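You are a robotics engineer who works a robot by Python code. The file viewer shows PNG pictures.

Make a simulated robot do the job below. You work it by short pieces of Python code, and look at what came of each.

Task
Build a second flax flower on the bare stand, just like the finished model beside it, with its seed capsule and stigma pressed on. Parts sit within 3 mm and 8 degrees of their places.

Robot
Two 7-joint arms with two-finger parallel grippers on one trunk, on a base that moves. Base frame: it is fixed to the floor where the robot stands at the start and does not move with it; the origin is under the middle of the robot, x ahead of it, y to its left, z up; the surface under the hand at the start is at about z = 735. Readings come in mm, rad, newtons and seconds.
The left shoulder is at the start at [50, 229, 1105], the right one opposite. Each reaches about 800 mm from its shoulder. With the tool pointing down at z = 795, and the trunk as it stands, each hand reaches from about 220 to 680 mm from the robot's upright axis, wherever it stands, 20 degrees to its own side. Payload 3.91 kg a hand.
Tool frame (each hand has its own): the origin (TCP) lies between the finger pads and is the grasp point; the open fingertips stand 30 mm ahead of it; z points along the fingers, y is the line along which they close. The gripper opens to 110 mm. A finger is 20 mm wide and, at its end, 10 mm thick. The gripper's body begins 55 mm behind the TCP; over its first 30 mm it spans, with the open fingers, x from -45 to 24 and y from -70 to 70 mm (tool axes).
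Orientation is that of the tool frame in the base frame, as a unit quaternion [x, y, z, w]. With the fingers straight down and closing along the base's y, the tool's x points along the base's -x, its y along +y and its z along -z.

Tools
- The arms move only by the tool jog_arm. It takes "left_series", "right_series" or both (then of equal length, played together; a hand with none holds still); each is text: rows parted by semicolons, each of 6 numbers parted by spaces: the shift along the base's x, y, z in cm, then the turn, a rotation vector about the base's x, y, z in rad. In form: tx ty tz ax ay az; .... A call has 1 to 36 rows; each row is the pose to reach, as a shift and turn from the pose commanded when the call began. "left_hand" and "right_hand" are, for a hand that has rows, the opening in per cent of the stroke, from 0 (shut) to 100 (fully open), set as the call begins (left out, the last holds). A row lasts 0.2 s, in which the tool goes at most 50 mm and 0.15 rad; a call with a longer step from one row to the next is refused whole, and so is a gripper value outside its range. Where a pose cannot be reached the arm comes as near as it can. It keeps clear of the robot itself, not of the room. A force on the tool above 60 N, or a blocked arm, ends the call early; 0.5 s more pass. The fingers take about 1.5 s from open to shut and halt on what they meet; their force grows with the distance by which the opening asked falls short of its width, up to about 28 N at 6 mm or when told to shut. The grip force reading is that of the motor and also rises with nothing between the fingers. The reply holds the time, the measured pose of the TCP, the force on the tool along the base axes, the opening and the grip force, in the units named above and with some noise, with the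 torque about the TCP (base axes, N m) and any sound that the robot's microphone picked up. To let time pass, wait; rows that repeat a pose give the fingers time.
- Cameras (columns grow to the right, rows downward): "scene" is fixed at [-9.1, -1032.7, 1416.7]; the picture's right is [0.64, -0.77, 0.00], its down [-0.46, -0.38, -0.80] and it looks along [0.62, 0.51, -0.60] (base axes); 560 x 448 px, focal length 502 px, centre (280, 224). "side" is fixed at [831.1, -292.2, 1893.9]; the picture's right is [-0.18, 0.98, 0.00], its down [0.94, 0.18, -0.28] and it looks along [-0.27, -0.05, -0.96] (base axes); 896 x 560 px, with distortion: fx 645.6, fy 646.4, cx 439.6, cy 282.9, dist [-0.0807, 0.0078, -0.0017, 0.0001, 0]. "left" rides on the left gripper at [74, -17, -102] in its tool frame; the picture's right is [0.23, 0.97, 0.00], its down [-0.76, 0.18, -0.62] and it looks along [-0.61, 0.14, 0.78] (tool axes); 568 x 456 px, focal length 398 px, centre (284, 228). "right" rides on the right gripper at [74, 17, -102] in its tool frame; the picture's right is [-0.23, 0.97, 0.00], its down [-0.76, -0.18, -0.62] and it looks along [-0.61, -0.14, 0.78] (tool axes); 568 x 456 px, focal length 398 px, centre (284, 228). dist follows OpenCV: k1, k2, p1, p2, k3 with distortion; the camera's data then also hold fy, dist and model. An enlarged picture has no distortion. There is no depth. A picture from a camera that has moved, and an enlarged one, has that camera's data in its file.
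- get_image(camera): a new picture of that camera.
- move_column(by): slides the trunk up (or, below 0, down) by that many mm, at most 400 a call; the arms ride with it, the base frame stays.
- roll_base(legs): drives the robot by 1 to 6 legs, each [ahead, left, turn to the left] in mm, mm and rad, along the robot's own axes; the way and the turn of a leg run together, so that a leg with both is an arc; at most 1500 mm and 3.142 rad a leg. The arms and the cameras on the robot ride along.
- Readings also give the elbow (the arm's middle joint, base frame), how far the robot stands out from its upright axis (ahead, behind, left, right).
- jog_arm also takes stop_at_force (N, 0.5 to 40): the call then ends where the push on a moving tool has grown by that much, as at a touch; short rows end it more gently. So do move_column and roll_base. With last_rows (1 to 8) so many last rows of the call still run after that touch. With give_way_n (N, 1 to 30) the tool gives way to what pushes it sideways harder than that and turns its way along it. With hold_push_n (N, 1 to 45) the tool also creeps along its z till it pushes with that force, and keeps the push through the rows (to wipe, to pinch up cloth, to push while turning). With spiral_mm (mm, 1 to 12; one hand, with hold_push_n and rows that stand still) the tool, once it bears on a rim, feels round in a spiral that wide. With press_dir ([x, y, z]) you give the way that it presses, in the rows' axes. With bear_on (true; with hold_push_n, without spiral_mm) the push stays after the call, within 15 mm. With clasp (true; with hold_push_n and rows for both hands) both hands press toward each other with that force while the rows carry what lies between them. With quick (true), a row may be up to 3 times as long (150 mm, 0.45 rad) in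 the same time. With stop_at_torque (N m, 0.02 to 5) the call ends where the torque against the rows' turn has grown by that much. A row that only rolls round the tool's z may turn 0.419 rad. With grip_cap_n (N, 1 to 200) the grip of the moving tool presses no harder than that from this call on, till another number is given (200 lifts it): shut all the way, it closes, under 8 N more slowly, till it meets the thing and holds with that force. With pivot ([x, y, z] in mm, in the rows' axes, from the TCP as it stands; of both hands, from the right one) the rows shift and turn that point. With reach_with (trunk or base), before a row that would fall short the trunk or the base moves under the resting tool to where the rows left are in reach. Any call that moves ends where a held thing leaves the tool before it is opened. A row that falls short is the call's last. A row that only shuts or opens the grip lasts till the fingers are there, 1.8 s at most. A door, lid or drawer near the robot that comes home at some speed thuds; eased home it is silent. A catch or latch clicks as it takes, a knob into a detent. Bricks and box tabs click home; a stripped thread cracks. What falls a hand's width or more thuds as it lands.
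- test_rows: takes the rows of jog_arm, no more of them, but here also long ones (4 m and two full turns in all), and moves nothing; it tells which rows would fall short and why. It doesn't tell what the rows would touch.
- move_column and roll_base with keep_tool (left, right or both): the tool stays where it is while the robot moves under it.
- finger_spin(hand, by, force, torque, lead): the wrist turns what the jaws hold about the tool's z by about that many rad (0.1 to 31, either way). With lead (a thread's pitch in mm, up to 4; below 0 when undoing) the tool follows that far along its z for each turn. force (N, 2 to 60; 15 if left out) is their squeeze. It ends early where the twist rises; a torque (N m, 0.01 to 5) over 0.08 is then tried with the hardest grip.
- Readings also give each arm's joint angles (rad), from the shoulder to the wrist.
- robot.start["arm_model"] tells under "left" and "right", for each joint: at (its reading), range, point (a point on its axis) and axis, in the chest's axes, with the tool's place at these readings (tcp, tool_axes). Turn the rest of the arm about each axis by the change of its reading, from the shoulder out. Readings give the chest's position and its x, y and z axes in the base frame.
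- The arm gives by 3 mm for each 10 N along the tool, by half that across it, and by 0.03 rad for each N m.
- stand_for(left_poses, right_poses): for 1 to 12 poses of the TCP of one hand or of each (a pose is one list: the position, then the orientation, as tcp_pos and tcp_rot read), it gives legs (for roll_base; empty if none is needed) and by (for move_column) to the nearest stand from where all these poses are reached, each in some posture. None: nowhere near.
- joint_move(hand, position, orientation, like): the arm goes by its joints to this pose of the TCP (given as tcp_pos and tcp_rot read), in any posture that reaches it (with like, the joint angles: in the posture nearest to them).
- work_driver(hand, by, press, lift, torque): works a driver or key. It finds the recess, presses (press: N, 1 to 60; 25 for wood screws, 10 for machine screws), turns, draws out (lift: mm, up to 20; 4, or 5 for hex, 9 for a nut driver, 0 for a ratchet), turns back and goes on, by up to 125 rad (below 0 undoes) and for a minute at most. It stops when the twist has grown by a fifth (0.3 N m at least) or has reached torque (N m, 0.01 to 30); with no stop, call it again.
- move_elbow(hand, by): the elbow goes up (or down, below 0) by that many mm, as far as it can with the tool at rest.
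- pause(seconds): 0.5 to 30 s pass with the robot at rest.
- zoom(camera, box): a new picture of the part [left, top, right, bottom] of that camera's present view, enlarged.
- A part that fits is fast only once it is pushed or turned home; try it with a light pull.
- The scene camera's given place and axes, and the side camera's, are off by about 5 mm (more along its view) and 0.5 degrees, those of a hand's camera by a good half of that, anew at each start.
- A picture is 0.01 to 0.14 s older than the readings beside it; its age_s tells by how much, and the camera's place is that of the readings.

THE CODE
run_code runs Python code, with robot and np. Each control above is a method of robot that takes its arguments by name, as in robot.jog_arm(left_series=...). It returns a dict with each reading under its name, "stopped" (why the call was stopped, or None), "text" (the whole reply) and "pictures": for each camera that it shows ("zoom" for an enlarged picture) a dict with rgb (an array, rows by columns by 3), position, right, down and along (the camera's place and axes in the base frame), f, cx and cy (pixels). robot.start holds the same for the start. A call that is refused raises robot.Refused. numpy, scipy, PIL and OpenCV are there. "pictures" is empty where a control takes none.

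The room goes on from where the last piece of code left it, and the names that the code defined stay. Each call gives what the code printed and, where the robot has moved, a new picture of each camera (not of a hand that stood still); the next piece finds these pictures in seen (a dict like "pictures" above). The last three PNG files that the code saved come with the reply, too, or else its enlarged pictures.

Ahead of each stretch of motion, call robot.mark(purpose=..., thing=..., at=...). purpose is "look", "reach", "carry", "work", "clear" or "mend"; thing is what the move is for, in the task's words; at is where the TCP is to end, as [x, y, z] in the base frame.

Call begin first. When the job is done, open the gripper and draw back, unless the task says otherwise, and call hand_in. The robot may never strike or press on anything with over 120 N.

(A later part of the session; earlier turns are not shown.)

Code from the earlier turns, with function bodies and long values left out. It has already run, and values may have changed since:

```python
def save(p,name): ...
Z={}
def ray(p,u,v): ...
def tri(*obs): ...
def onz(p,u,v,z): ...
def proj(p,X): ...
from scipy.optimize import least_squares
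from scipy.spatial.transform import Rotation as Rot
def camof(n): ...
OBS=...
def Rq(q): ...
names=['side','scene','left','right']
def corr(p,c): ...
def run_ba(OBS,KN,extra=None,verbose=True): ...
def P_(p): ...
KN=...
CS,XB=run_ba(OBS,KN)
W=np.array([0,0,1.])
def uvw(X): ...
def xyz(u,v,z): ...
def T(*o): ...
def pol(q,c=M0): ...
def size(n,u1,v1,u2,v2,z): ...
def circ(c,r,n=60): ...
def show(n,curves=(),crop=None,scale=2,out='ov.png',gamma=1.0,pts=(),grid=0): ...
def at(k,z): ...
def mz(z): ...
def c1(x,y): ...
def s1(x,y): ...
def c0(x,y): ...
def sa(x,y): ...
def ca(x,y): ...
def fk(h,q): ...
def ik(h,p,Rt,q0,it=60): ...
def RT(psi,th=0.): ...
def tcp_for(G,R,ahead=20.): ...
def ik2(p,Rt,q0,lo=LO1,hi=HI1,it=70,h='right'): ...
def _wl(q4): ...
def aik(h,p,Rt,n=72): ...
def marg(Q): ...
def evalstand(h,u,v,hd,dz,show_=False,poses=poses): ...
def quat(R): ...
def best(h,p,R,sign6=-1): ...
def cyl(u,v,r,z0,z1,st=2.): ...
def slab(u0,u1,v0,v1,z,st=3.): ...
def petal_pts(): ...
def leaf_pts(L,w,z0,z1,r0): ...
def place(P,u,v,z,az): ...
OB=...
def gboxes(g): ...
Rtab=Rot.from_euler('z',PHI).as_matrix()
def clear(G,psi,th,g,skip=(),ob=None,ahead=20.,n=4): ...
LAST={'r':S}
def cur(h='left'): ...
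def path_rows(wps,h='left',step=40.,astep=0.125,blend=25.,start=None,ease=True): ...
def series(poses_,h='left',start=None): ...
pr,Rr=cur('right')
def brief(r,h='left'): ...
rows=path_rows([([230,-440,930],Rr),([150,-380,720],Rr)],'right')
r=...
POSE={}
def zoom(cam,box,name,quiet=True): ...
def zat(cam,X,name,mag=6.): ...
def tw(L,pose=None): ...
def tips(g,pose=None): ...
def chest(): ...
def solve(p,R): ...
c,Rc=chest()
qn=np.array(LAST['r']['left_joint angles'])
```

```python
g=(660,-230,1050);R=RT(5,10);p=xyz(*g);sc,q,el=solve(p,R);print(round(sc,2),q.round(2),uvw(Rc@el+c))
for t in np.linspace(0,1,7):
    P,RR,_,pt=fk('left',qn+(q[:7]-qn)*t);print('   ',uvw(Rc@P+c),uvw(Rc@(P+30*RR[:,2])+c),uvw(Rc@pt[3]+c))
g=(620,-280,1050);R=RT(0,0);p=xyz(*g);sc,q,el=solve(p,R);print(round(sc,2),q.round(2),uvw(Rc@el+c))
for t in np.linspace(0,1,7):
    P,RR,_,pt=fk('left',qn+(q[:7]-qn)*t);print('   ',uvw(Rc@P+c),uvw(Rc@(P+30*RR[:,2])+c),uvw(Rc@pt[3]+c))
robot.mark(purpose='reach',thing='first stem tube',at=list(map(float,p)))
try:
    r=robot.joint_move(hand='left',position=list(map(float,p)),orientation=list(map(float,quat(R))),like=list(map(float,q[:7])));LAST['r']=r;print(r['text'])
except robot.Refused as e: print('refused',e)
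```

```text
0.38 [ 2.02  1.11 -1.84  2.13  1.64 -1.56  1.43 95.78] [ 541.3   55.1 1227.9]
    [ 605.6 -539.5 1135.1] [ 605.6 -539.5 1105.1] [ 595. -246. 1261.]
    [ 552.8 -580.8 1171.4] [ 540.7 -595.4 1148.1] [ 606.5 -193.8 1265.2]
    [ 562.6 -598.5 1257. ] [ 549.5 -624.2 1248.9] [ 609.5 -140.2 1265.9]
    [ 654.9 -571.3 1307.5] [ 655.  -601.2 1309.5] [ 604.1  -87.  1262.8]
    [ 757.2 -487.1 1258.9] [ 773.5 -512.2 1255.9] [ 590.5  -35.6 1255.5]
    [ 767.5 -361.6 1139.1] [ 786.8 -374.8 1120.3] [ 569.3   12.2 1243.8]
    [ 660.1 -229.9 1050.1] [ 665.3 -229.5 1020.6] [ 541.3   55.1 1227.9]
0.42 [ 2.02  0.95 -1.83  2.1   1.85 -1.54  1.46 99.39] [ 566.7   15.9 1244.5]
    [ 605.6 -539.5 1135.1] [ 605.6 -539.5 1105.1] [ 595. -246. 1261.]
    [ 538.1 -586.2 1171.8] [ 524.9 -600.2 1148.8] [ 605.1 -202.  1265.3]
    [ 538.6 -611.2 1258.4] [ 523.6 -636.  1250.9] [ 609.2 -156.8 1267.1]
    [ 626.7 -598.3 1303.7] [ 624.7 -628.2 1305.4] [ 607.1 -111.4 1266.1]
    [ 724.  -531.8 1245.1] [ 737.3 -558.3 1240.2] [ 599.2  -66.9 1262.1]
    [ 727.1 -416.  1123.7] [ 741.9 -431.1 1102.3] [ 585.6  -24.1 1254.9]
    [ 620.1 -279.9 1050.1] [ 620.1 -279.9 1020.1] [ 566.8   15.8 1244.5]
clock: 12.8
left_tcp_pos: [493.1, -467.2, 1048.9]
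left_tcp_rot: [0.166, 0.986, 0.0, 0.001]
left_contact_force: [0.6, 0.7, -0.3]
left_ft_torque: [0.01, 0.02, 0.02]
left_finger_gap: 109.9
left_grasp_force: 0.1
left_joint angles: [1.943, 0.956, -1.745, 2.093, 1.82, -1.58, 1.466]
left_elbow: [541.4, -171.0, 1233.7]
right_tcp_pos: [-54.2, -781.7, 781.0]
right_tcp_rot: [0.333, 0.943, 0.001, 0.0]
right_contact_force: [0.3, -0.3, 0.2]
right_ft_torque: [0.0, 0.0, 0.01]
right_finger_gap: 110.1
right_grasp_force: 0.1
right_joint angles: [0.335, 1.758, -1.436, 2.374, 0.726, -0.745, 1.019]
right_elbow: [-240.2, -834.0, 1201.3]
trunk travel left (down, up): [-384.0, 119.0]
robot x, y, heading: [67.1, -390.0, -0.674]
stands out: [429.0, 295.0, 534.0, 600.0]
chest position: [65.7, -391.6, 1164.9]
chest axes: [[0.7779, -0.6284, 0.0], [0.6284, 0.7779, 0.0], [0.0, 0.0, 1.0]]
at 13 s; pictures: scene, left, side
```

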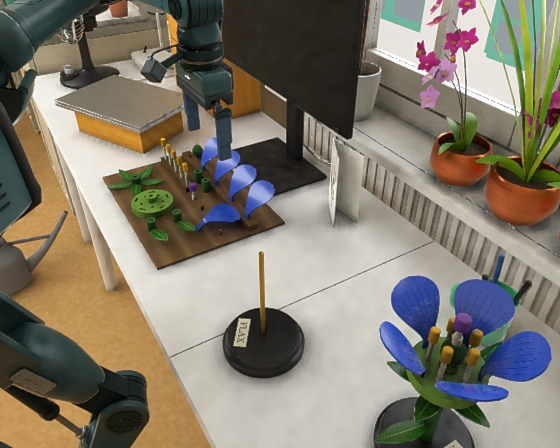

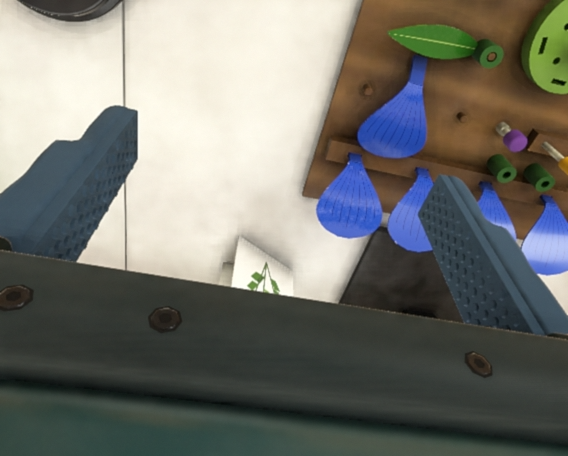

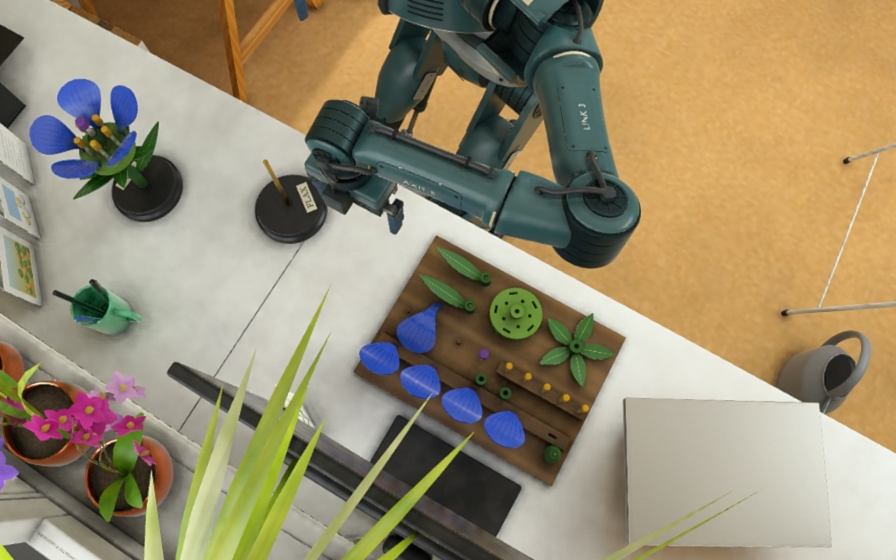

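```python
zoom('left',[380,0,568,200],'l_2');zoom('left',[290,60,440,250],'l_3')
keys=['lf2','lt2','sp1','sp2','pegA','pegB','dh0','dh1','tc1']
show('l_2',pts=[XB[k] for k in keys],scale=2.5,grid=20,gamma=0.7,out='ov1.png');show('l_3',pts=[XB[k] for k in keys],scale=2,grid=20,gamma=0.8,out='ov2.png')
```

```text
at 13 s; pictures: ov1.png, ov2.png
```

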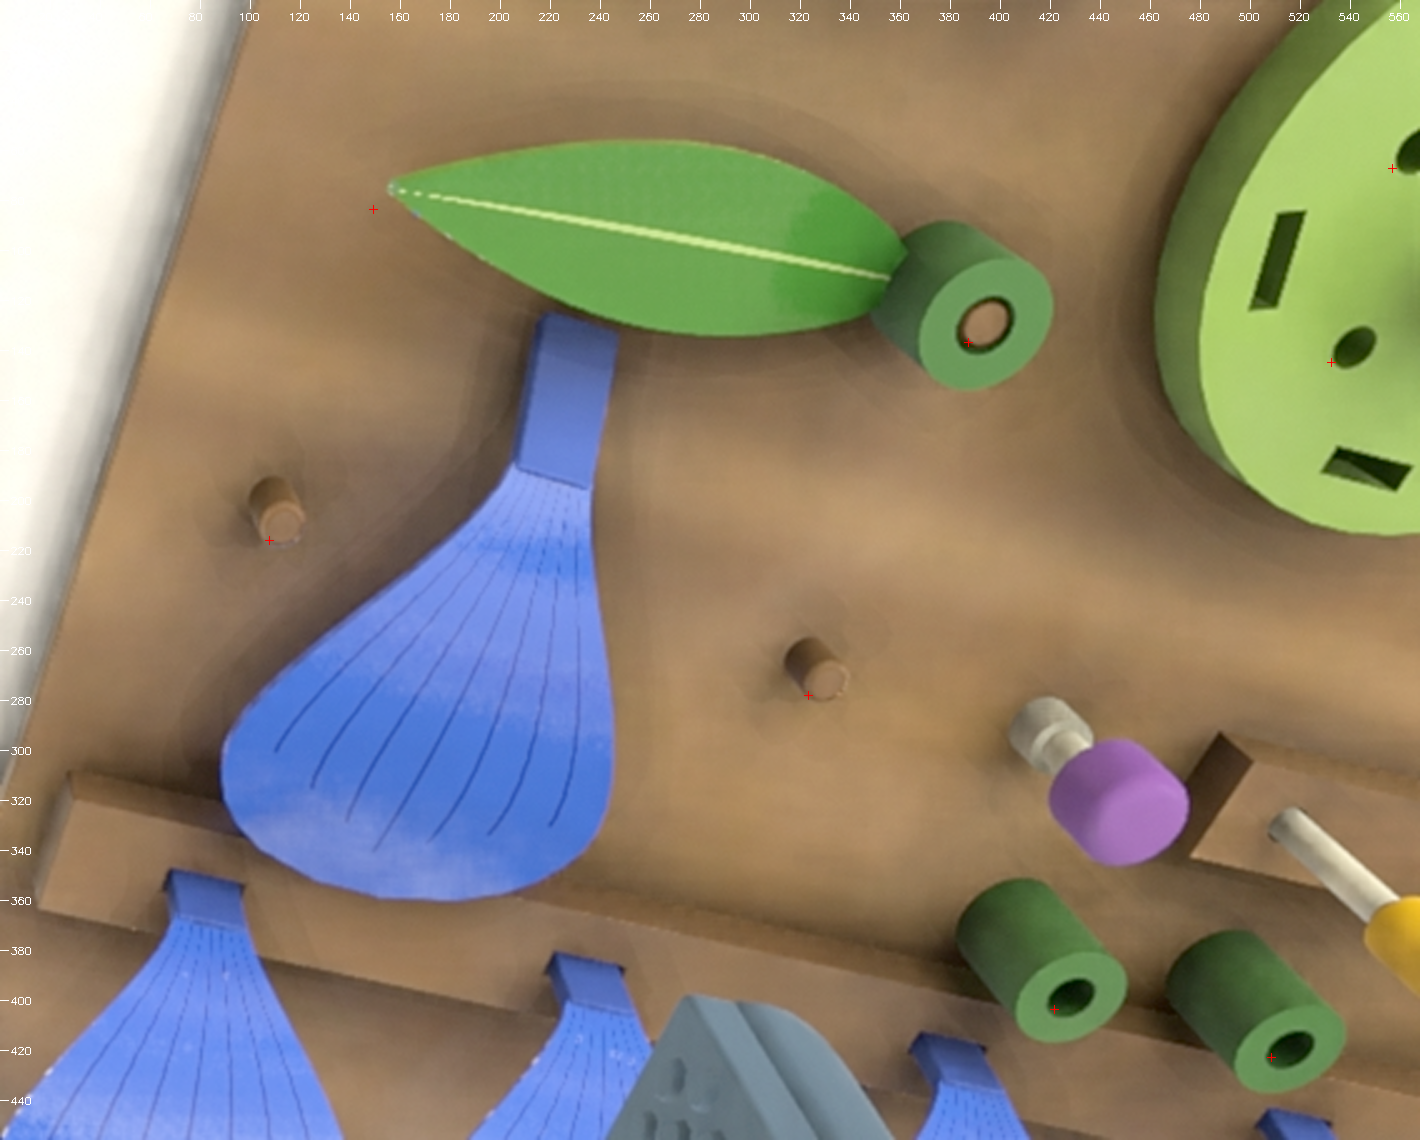

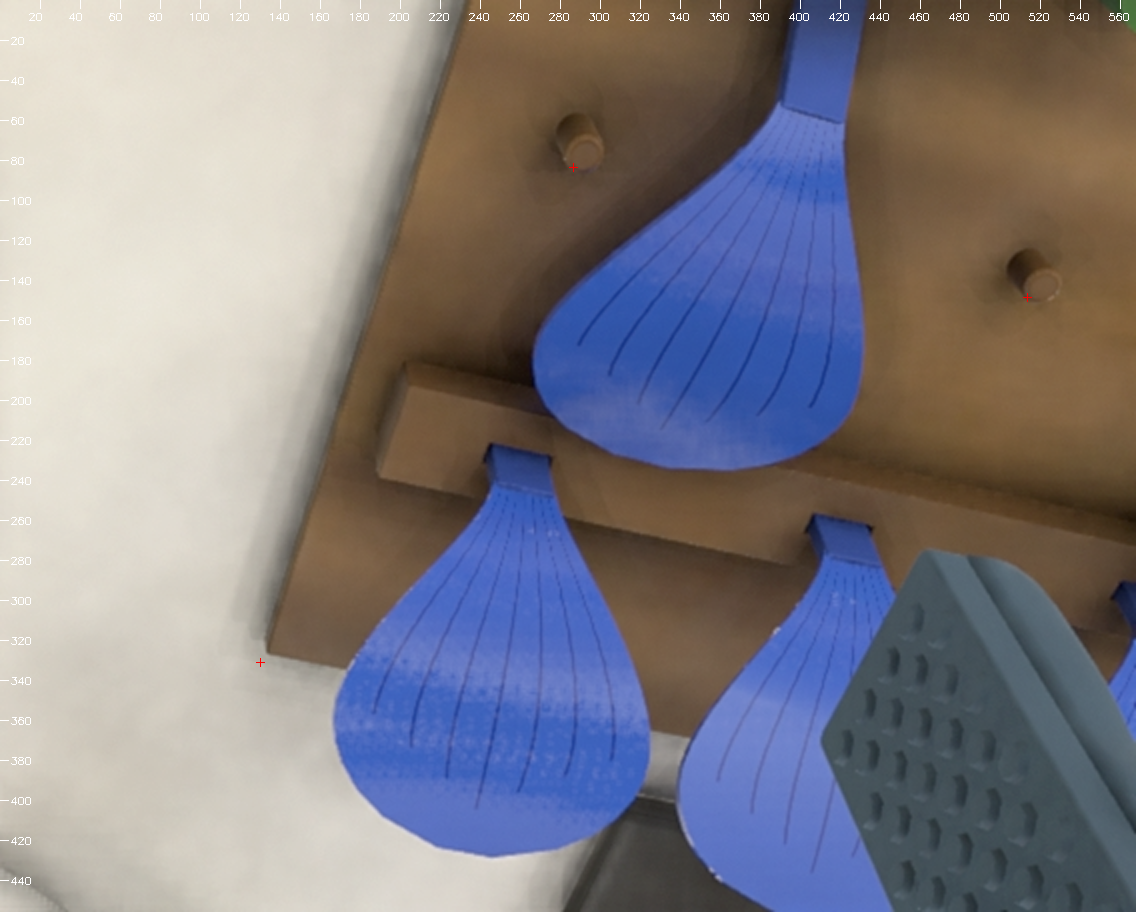

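```python
zoom('left',[90,85,185,185],'l_f1');zoom('left',[390,150,490,240],'l_f2')
show('l_f1',tips(109.9),scale=1.5,grid=50,gamma=0.6,out='ov1.png');show('l_f2',tips(109.9),scale=1.5,grid=50,gamma=0.6,out='ov2.png')
```

```text
at 13 s; pictures: ov1.png, ov2.png
```

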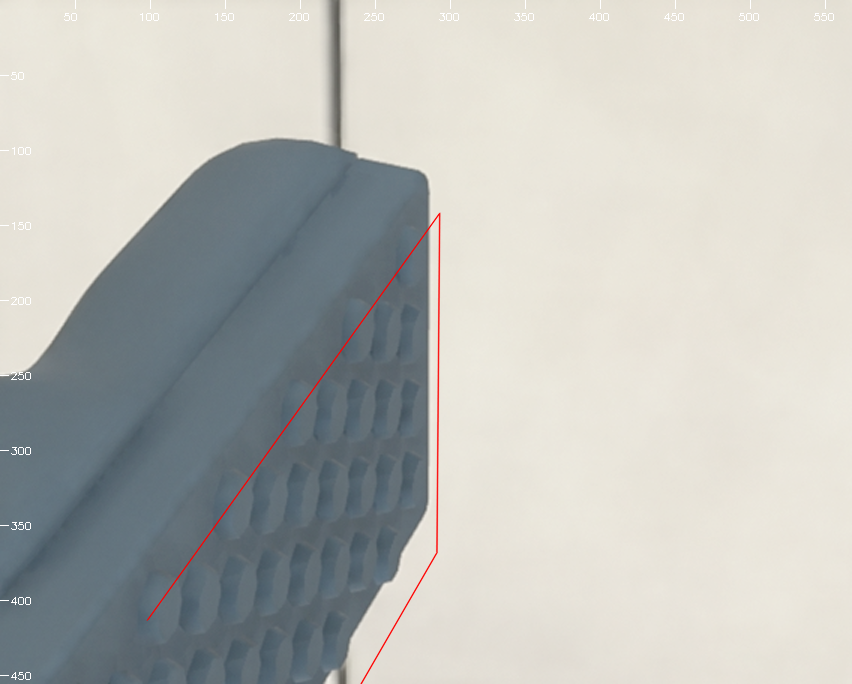

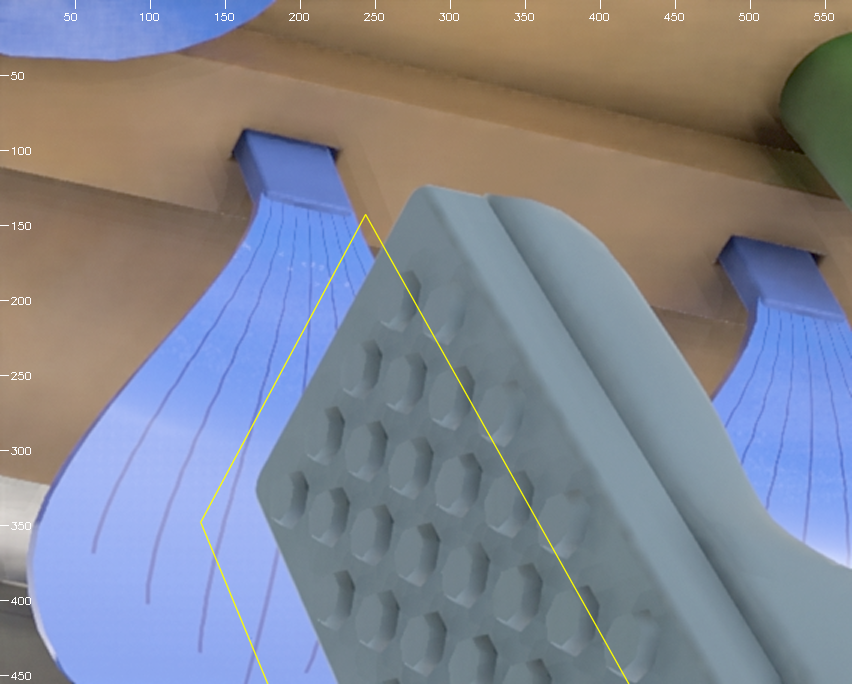

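```python
def add(k,n,x,y,s=1.): OBS.setdefault(k,[]).append((n,x/s,y/s))
add('rodtop','l_1',444,147,1.5)
for k,x,y in [('lf2',985,325),('lt2',390,187),('sp1',1071,997),('sp2',1291,1049),('pegA',282,523),('pegB',827,681),('dh1',1355,347)]: add(k,'l_2',x,y,2.5)
add('tc1','l_3',267,653,2)
for i,(a,b,c_) in enumerate(zip([(568,263),(620,267),(672,272),(717,279),(720,319),(722,365),(725,415)],[(605,665),(540,661),(476,655),(417,653),(392,608),(361,557),(329,507)],[(612,761),(565,776),(518,792),(477,809),(446,778),(411,747),(374,713)])):
    if i in (0,3,6): OBS['p1v%d'%i]=[c1(*a),s1(*b),('l_3',c_[0]/2,c_[1]/2)]
for i,(a,b,c_) in enumerate(zip([(527,262),(590,294),(651,326),(709,357),(702,388),(695,426),(688,465)],[(957,439),(896,438),(836,436),(781,438),(758,388),(729,336),(699,280)],[(811,407),(759,415),(708,422),(662,428),(639,403),(610,375),(579,345)])):
    if i in (0,3,6): OBS['p0v%d'%i]=[c0(*a),s1(*b),('l_3',c_[0]/2,c_[1]/2)]
OBS['lf1']=[('c_b',172,196),('s_a',580.5,216)]
PRE={'l_tray','l_disc','l_cal','r_tray','r_stand','r_pet'}
# known marks: (picture,u,v,tool point,side of finger,sigma)
KT=[('l_f1',286,114,[10,-55,30],-1,.4),('l_f1',285,338,[-10,-55,30],-1,.4),('l_f2',281,121,[10,55,30],1,.4),('l_f2',170,326,[-10,55,30],1,.4),
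    ('c_1',214,230,[10,55,30],1,.8),('c_1',276,225,[-10,55,30],1,.8)]
def run_ba2(verbose=True,planes=(['tc0','tc1','tc2','tc3'],['lab0','lab1','lab2','lab3'],['dh0','dh1','dh2','dh3','dh4'])):
    global CS,XB,SH,DEL
    keys=list(OBS)
    used=sorted({o[0] for k in keys for o in OBS[k] if o[0][0] in 'lr'})
    def shot(n): return 'pre'+n[0] if n in PRE else tuple(np.round(POSE[n][0],1))
    shots=sorted({shot(n) for n in used},key=str);ns=len(shots)
    X0=np.array([XB[k] if k in XB else tri(*OBS[k])[0] for k in keys])
    def res(x,det=False):
        cs={n:x[6*i:6*i+6] for i,n in enumerate(names)};dl=x[24];sh=dict(zip(shots,x[25:25+6*ns].reshape(-1,6)));X=dict(zip(keys,x[25+6*ns:].reshape(-1,3)))
        pc={}
        def pic(n,raw=False):
            if (n,raw) not in pc:
                q=corr(Z[n],cs[camof(n)])
                if n[0] in 'lr' and not raw:
                    s=sh[shot(n)];Rs=Rot.from_rotvec(s[3:]).as_matrix();q['position']=q['position']+s[:3]
                    for a in ('right','down','along'): q[a]=Rs@q[a]
                pc[(n,raw)]=q
            return pc[(n,raw)]
        r=[];d={}
        for k in keys:
            for n,u,v in OBS[k]:
                p=pic(n);dist=(X[k]-p['position'])@p['along']
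                e=(proj(p,X[k])-[u,v])*dist/p['f'];r+=list(e/(0.8 if k.startswith('tc') else 0.35));d[(k,n)]=e
        for n,u,v,L,sd,sg in KT:
            p=pic(n,True);Wp=tw(np.array(L)+[0,sd*dl,0],POSE[n]);dist=(Wp-p['position'])@p['along']
            e=(proj(p,Wp)-[u,v])*dist/p['f'];r+=list(e/sg);d[('kt',n,u)]=e
        for n,u,v,Wp in KN:
            p=pic(n);dist=(Wp-p['position'])@p['along']
            e=(proj(p,Wp)-[u,v])*dist/p['f'];r+=list(e/2.5);d[('kn',n,u)]=e
        for n in names:
            s=1 if n in('side','scene') else 0.6
            r+=list(cs[n][:3]/(np.array([3,3,5])*s))+list(cs[n][3:]/(0.006*s))
        for s in shots: r+=list(sh[s]/(np.array([2,2,1,.002,.002,.003]) if isinstance(s,str) else np.array([.4,.4,.4,.0012,.0012,.0012])))
        r.append((dl-0.5)/0.7)
        for g in planes:
            z=np.array([X[k][2] for k in g]);r+=list((z-z.mean())/0.3)
        return (cs,X,d,sh,dl) if det else np.array(r)
    sc6=[1,1,1,.002,.002,.002]
    x0=np.r_[np.concatenate([CS[n] for n in names]),0.5,np.zeros(6*ns),X0.ravel()]
    s=least_squares(res,x0,loss='soft_l1',x_scale=np.r_[np.tile(sc6,4),1,np.tile(sc6,ns),np.ones(X0.size)],max_nfev=30)
    old=XB;CS,XB,d,SH,DEL=res(s.x,True)
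    if verbose:
        for n in names: print(n,CS[n][:3].round(1),np.degrees(CS[n][3:]).round(2))
        for k in SH: print(k if isinstance(k,str) else uvw(k),SH[k][:3].round(1),np.degrees(SH[k][3:]).round(2))
        print('delta',round(DEL,2),'big',[(k,e.round(1)) for k,e in d.items() if np.abs(e).max()>0.7]);print('rms',np.sqrt(np.mean([e**2 for e in d.values()])).round(2))
        for k in ('rodtop','sp1','sp2','lf1','lf2','dhub','chub','cappin'): print(k,uvw(XB[k]),(XB[k]-old[k]).round(1))
import time;t=time.time();run_ba2();print(time.time()-t)
```

```text
side [-0.1 -1.2  3. ] [ 0.    0.27 -0.07]
scene [ 3.6 -2.2 -2.3] [-0.49  0.03 -0.1 ]
left [-1.4 -0.8  0.5] [ 0.07 -0.18 -0.04]
right [0.4 0.5 0.8] [-0.08 -0.09  0.08]
[ 604.5 -539.3 1135.2] [-0.1  0.  -0. ] [0.   0.02 0.  ]
[ 619.1 -279.6 1048.9] [ 0.2 -0.   0. ] [-0.01 -0.03  0.  ]
prel [-2.5  0.2  0.1] [-0.02  0.04 -0.01]
prer [0.8 0.3 0. ] [-0.01 -0.02 -0.08]
delta 0.97 big [(('tc0', 'r_tray'), array([0.8, 1.2])), (('tc2', 'c_c'), array([-0.2,  0.8])), (('tc2', 'l_cal'), array([0.2, 1.5])), (('lf2', 'c_b'), array([-0. ,  1.2])), (('kn', 'c_c', 165), array([-0.4,  1.5])), (('kn', 'c_c', 213), array([0.8, 1.1])), (('kn', 's_rh', 246), array([ 0.9, -0. ]))]
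rms 0.28
rodtop [ 601.  -485.4  938.6] [0.3 0.5 1.3]
sp1 [711.2 -11.  772.8] [-0.5 -0.6  1.4]
sp2 [711.8  37.3 772.3] [-0.4 -0.6  1.6]
lf1 [545.1 -91.6 770.1] [ 0.2 -0.4  0.9]
lf2 [604.6 -91.8 769.2] [-0.1 -0.6  1.1]
dhub [574.7 -13.  776.8] [-0.2 -0.6  1.4]
chub [574.9 109.  762.4] [-0.2 -1.   1.6]
cappin [763.  157.8 779.1] [-0.7 -0.9  1.5]
11.016444206237793
at 13 s; pictures: none, as the robot has not moved
```

```python
def pct(g): return float(np.clip(g/110*100,0,100))
def GP(g,ps,th=0.,ahead=20.,sp=None):
    R=RT(ps,th);w=(tcp_for(xyz(*g),R,ahead),R);return w if sp is None else w+(sp,)
def go(wps,gap=None,hold=0,test=True,blend=25,**kw):
    rows=path_rows(wps,blend=blend);rows+=rows[-1:]*hold
    assert len(rows)<=36,len(rows)
    s=series(rows)
    if test:
        t=robot.test_rows(left_series=s)['text']
        if 'every row is in reach' not in t: print('NOT RUN',len(rows),t);return None
    if gap is not None: kw['left_hand']=pct(gap)
    r=robot.jog_arm(left_series=s,**kw);LAST['r']=r;brief(r)
    p,R=cur();print('  rows',len(rows),'err uvz',uvw(p-rows[-1][0]),'deg',np.degrees(Rtab.T@Rot.from_matrix(R@rows[-1][1].T).as_rotvec()).round(2))
    extra=[l for l in r['text'].split('\n') if not l.startswith(('clock','left_','right_','trunk','robot x','stands','chest','left joints','right joints'))]
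    if extra: print('  ',extra)
    return r
def mark(purpose,thing,p): robot.mark(purpose=purpose,thing=thing,at=[round(float(x),1) for x in p])
def hat(n=None,ahead=20.): return uvw(tw([0,0,ahead]))
for k in OB: OB[k]=OB[k]+[-0.3,-0.6,1.4]
G=np.array([711.2,-11,772.]);zt=Rtab.T@RT(20,38)[:,2]
for d in (0,10,20,30,45,60): print(d,'axis',clear(G-d*zt,20,38,28,('sp1',),n=2),'vertical',clear(G+[0,0,d],20,38,28,('sp1',),n=2))
w=GP(G-50*zt,20,38);mark('reach','first stem tube',GP(G,20,38)[0])
r=go([GP(G-50*zt+[-5,-25,70],20,33),w],gap=28)
```

```text
0 axis [(4.3, 'P3', 'tip'), (5.0, 'st0', 'fing')] vertical [(4.3, 'P3', 'tip'), (5.0, 'st0', 'fing')]
10 axis [(5.0, 'st0', 'fing'), (11.9, 'P3', 'tip')] vertical [(5.0, 'st0', 'fing'), (6.3, 'P3', 'tip')]
20 axis [(5.0, 'st0', 'fing'), (13.0, 'stig', 'tip')] vertical [(5.0, 'st0', 'fing'), (10.3, 'P3', 'tip')]
30 axis [(5.0, 'st0', 'fing'), (13.0, 'stig', 'tip')] vertical [(5.2, 'st0', 'fing'), (16.4, 'P3', 'tip')]
45 axis [(10.0, 'st0', 'tip'), (13.9, 'stig', 'tip')] vertical [(11.9, 'st0', 'fing'), (26.5, 'P3', 'tip')]
60 axis [(10.5, 'st0', 'tip'), (23.0, 'stig', 'tip')] vertical [(20.8, 'st0', 'tip'), (37.3, 'P3', 'tip')]
t 15.6 stopped None tcp [669.9 -26.  829.4] F [0.8, 0.1, -0.3] gap 27.7 grip 0.0 q [ 1.46  1.6  -2.18  2.17  0.33 -1.03  1.84]
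  rows 11 err uvz [-0.8 -0.3  2.2] deg [-0.11  0.28  0.23]
at 16 s; pictures: scene, left, side
```

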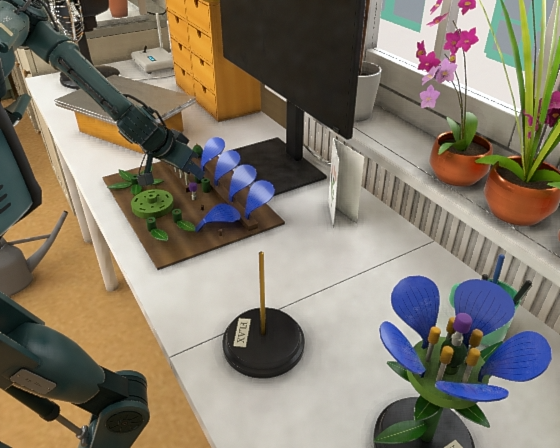

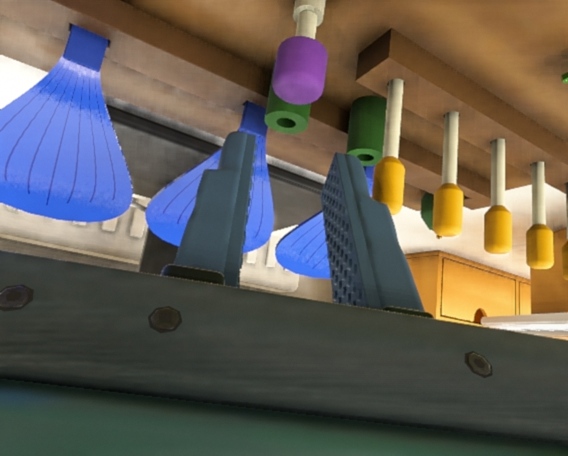

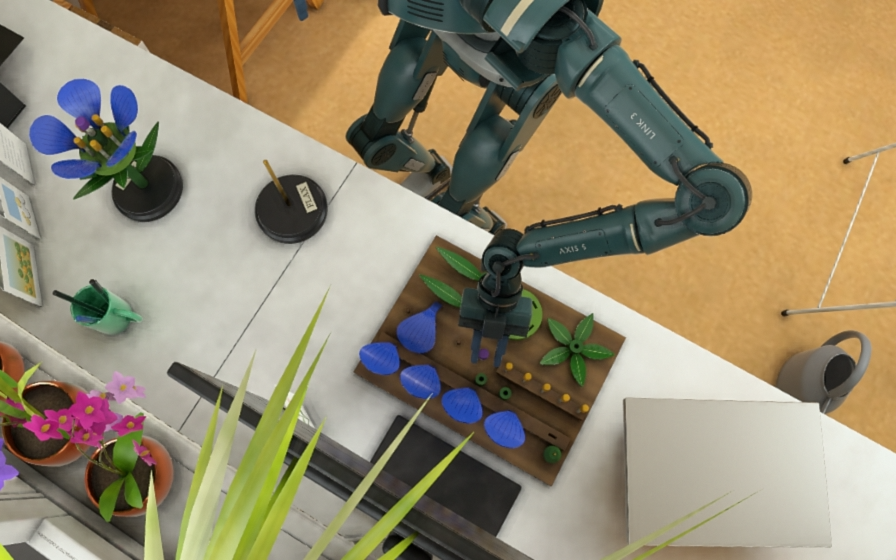

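```python
print(LAST['r']['chest position'],LAST['r']['left_elbow'])
zoom('left',[215,40,415,200],'l_4');zat('side',XB['sp1'],'s_4',6)
show('l_4',[circ(XB['sp1'],10),circ(XB['sp2'],10)]+tips(27.7),pts=[XB['sp1'],XB['sp2']],scale=2,grid=20,gamma=0.7,out='ov1.png')
show('s_4',[circ(XB['sp1'],10),circ(XB['sp2'],10)]+tips(27.7),scale=1.5,grid=50,gamma=0.7,out='ov2.png')
```

```text
[63.8, -391.0, 1162.7] [446.8, -6.0, 1153.2]
at 16 s; pictures: ov1.png, ov2.png
```

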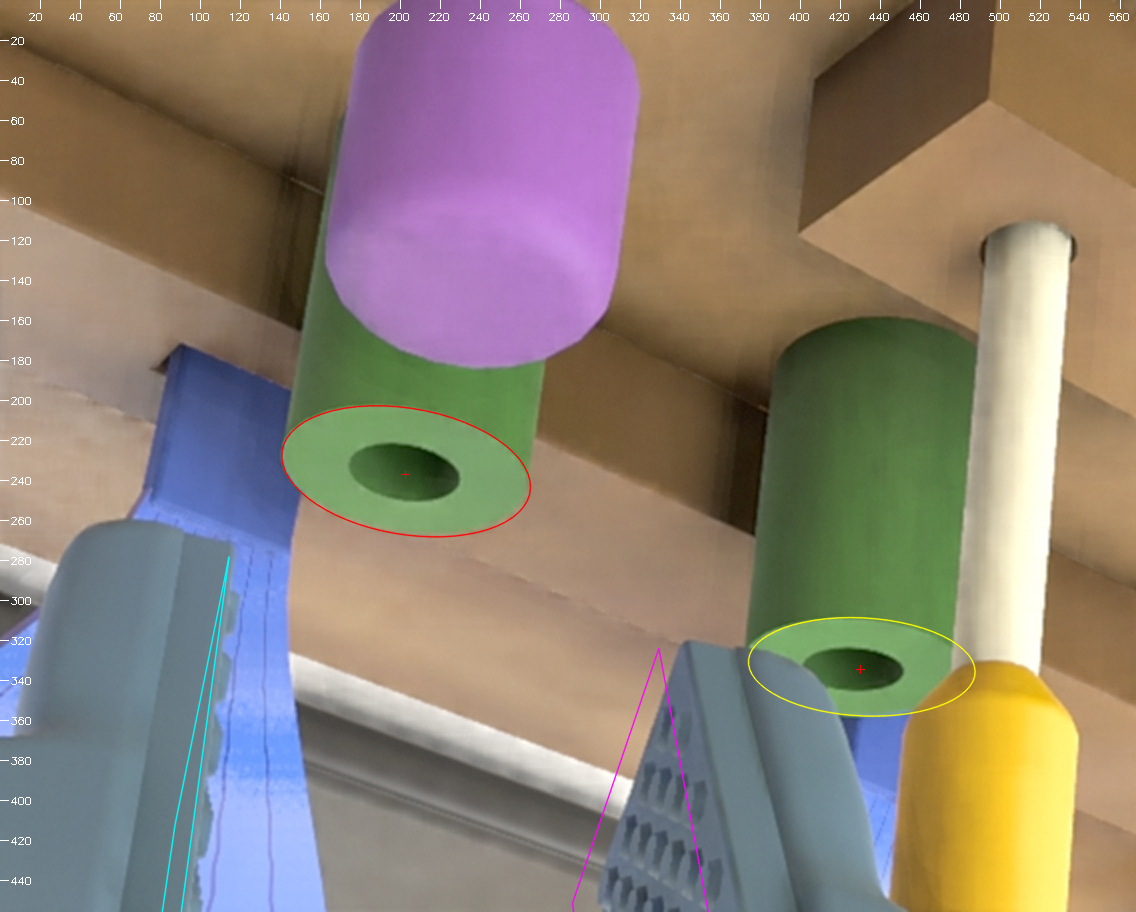

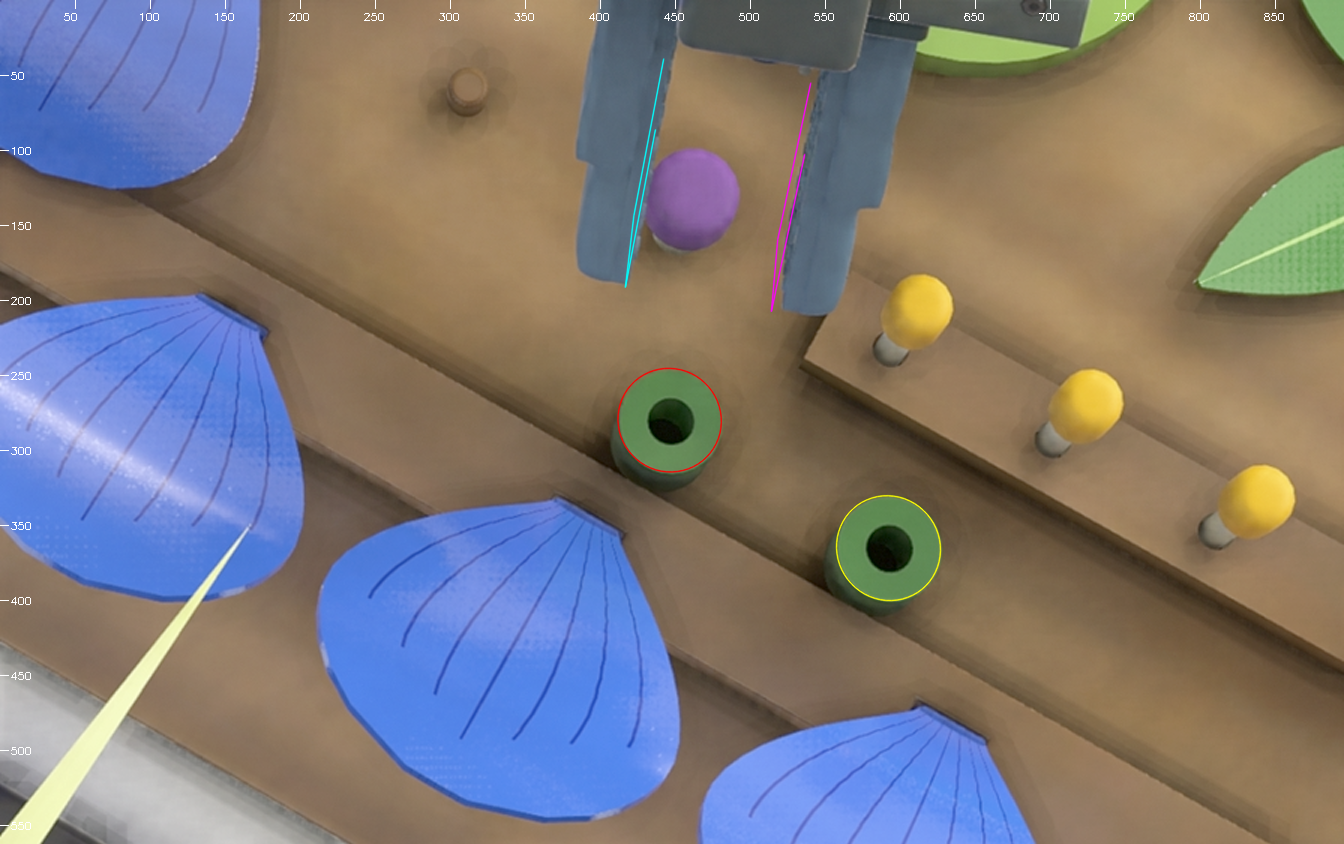

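```python
add('sp1','l_4',404,472,2);add('sp2','l_4',852,668,2)
def grip(gap=0,cap=None,n=1):
    kw={} if cap is None else {'grip_cap_n':cap}
    r=robot.jog_arm(left_series='; '.join(['0 0 0 0 0 0']*n),left_hand=pct(gap),**kw);LAST['r']=r;brief(r);return r
R=RT(20,38);p=tcp_for(xyz(*G),R)-0.7*R[:,1]
mark('reach','first stem tube',p)
r=go([(p,R,14.)],blend=15,stop_at_force=6)
if r and not r['stopped'] and np.linalg.norm(cur()[0]-p)<2:
    r=grip(0,cap=20)
    print(uvw(tw([0,0,20])))
    zoom('left',[215,60,415,220],'l_5');zat('scene',XB['sp1'],'c_5',6)
    show('l_5',[circ(XB['sp1'],10),circ(XB['sp1']-30*W,10)]+tips(r['left_finger_gap']),scale=2,grid=20,gamma=0.7,out='ov1.png')
```

```text
t 18.2 stopped None tcp [701.9 -15.8 787. ] F [1.5, 0.1, 0.6] gap 27.7 grip 0.1 q [ 1.38  1.46 -2.21  1.98  0.26 -0.91  1.96]
  rows 5 err uvz [ 2.   0.1 -0.8] deg [ 0.11 -0.53 -0.28]
at 18 s; pictures: scene, left, side
```

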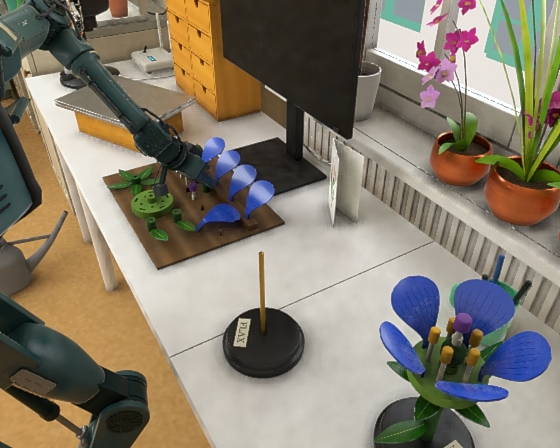

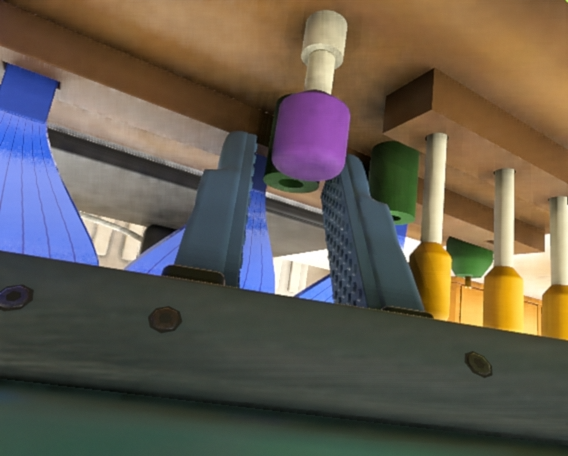

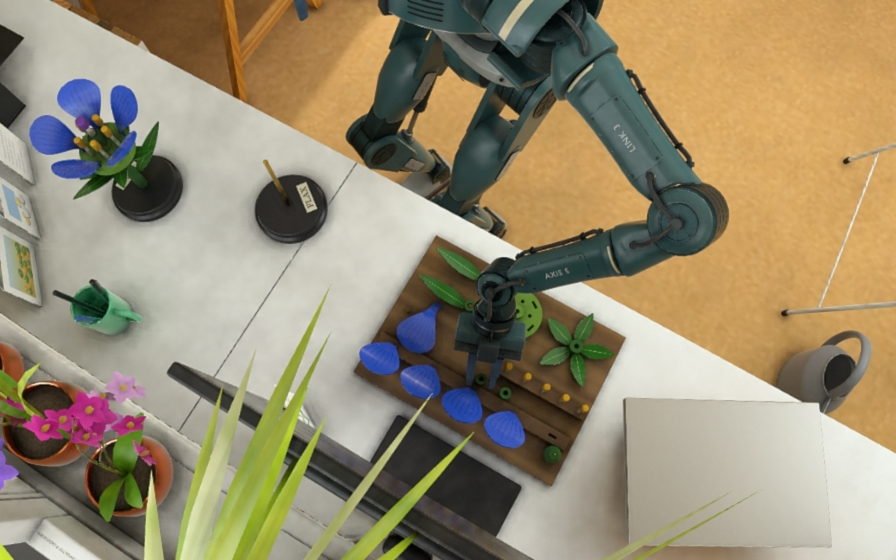

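```python
r=grip(0,cap=20)
print(uvw(tw([0,0,20])))
def tl(X,pose=None):
    p,R=pose if pose is not None else cur();return (np.asarray(X,float)-p)@R
print('tube top in tool',tl(XB['sp1']).round(1),'axis',(cur()[1].T@W).round(3))
zat('side',XB['sp1'],'s_5',6);zoom('left',[215,60,415,220],'l_5')
show('l_5',[circ(XB['sp1'],10),circ(XB['sp1']-30*W,10)]+tips(r['left_finger_gap']),scale=2,grid=20,gamma=0.7,out='ov1.png')
show('s_5',[circ(XB['sp1'],10),circ(XB['sp1'],4.5)]+tips(r['left_finger_gap']),crop=(300,150,600,400),scale=3,grid=20,gamma=0.7,out='ov2.png')
```

```text
t 18.9 stopped None tcp [702.1 -15.9 787. ] F [0.1, 0.5, -0.6] gap 19.1 grip 18.2 q [ 1.38  1.46 -2.21  1.98  0.26 -0.91  1.96]
[713.8 -11.7 771.4]
tube top in tool [ 0.9  1.5 17.5] axis [-0.623 -0.001 -0.782]
at 19 s; pictures: scene, left, side, ov1.png, ov2.png
```

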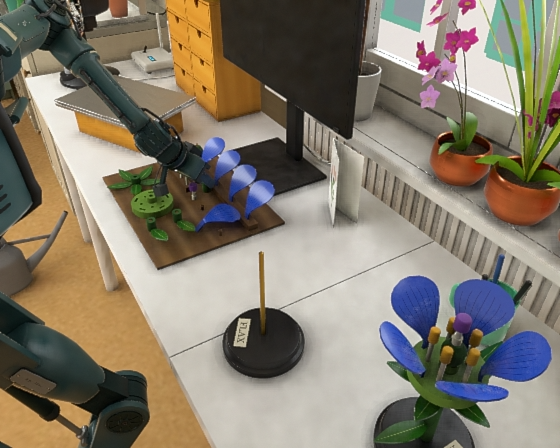

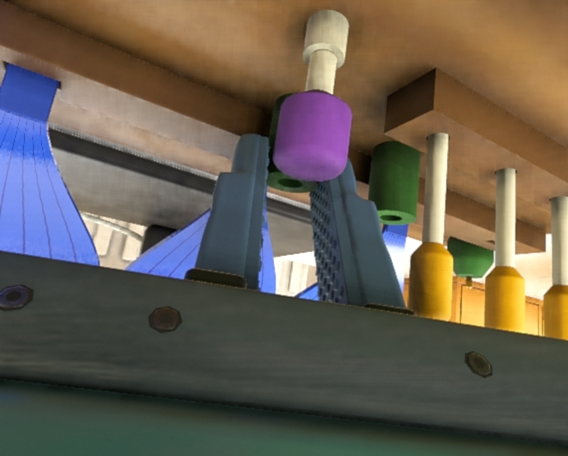

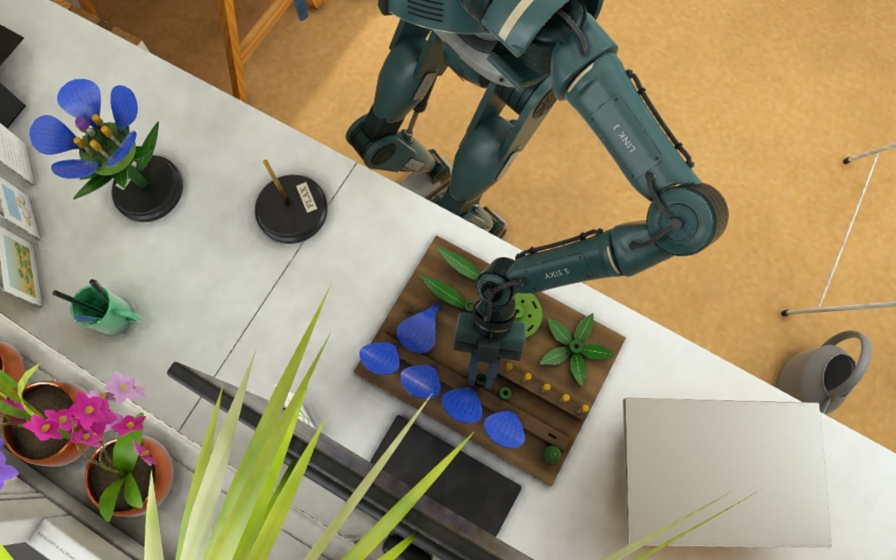

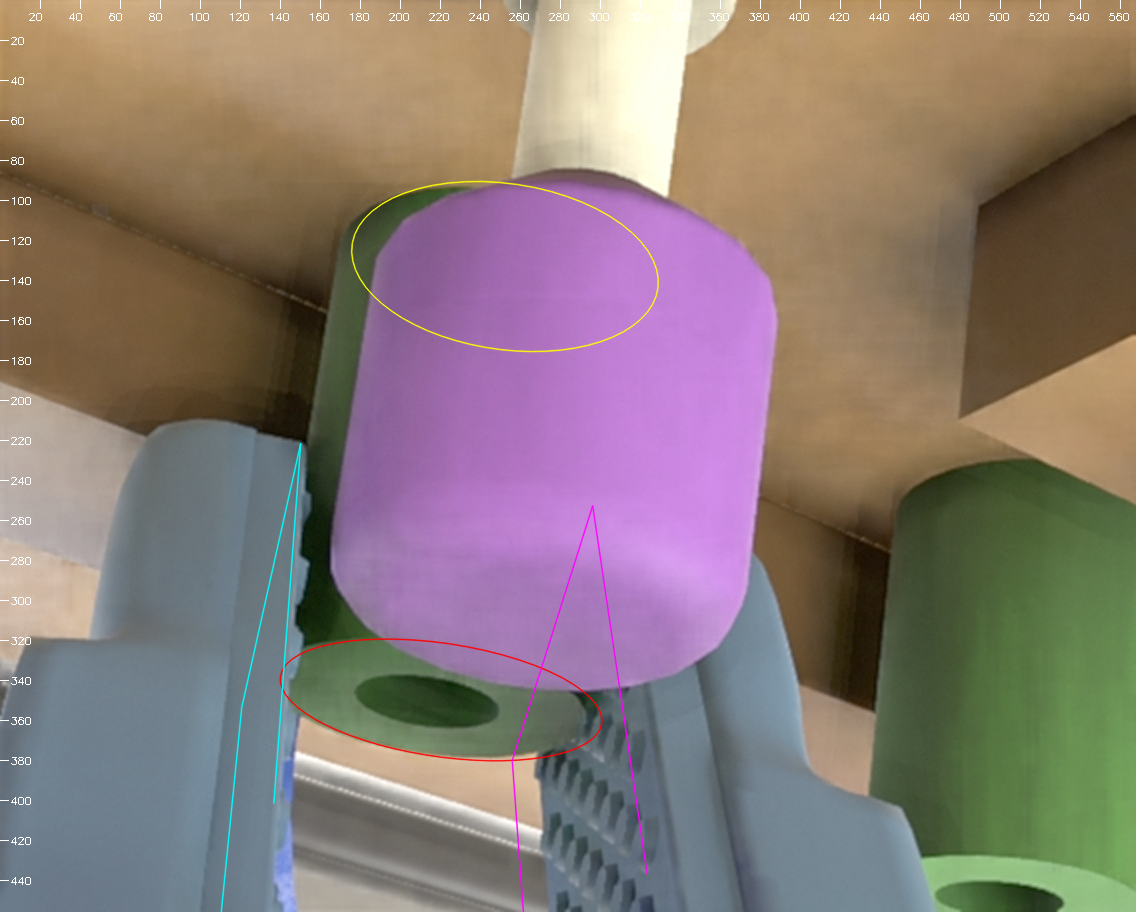

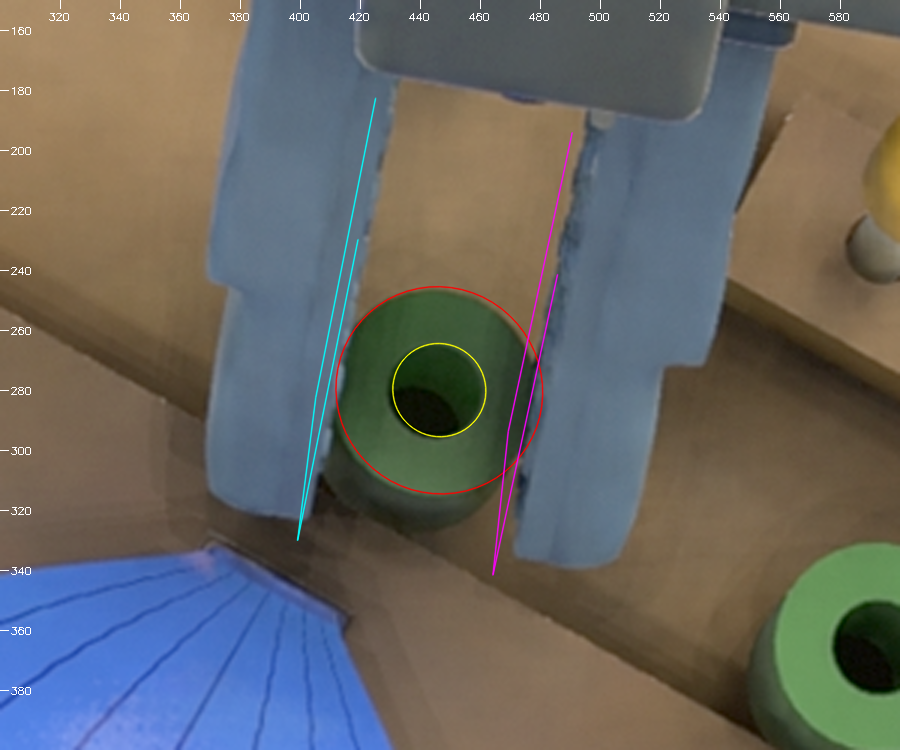

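```python
CMD=[cur()[0].copy(),cur()[1].copy()]
def run_rows(rows,gap=None,test=True,quiet=False,**kw):
    assert len(rows)<=36,len(rows)
    s=series(rows,start=CMD)
    if test:
        t=robot.test_rows(left_series=s)['text']
        if 'every row is in reach' not in t: print('NOT RUN',len(rows),t);return None
    if gap is not None: kw['left_hand']=pct(gap)
    r=robot.jog_arm(left_series=s,**kw);LAST['r']=r;brief(r)
    p,R=cur();print('  rows',len(rows),'err uvz',uvw(p-rows[-1][0]),'deg',np.degrees(Rtab.T@Rot.from_matrix(R@rows[-1][1].T).as_rotvec()).round(2))
    extra=[l for l in r['text'].split('\n') if not l.startswith(('clock','left_','right_','trunk','robot x','stands','chest','left joints','right joints'))]
    if extra: print('  ',extra)
    if r['stopped'] or 'hold_push_n' in kw: CMD[:]=[p.copy(),R.copy()]
    else: CMD[:]=[rows[-1][0].copy(),rows[-1][1].copy()]
    return r
def go(wps,gap=None,hold=0,blend=25,**kw):
    rows=path_rows(wps,blend=blend,start=CMD);rows+=rows[-1:]*hold
    return run_rows(rows,gap,**kw)
def Rz(d): return Rot.from_euler('z',d,degrees=True).as_matrix()
def hold_at(X,R,L,sp=None):
    w=(np.asarray(X,float)-R@L,R);return w if sp is None else w+(sp,)
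Rg=cur()[1];La=Rg.T@W;Lt=np.array([0.9,0.8,17.5]);Lb=Lt-30*La
RODT=XB['rodtop'].copy()
B0=tw(Lb);R1=Rz(-45)@Rg
wp=[hold_at(B0+35*W,Rg,Lb,25.),hold_at(B0+115*W+xyz(-15,-20,0),Rg,Lb),hold_at(RODT+xyz(15,90,32),Rz(-40)@Rg,Lb),hold_at(RODT+25*W,R1,Lb),hold_at(RODT+10*W,R1,Lb,10.)]
mark('carry','first stem tube onto the rod',hold_at(at('rodtop',759.5),R1,Lb)[0])
r=go(wp,hold=1)
print('bottom',uvw(tw(Lb)),'rod',uvw(RODT))
```

```text
t 23.1 stopped None tcp [ 591.1 -481.2  991.7] F [0.0, -0.4, -0.1] gap 18.9 grip 18.9 q [ 1.64  0.35 -1.7   2.13  0.9  -1.54  1.74]
  rows 20 err uvz [-0.3  0.6 -1.1] deg [ 0.07  0.28 -0.02]
bottom [ 600.4 -484.8  947.4] rod [ 601.  -485.4  938.6]
at 23 s; pictures: scene, left, side
```

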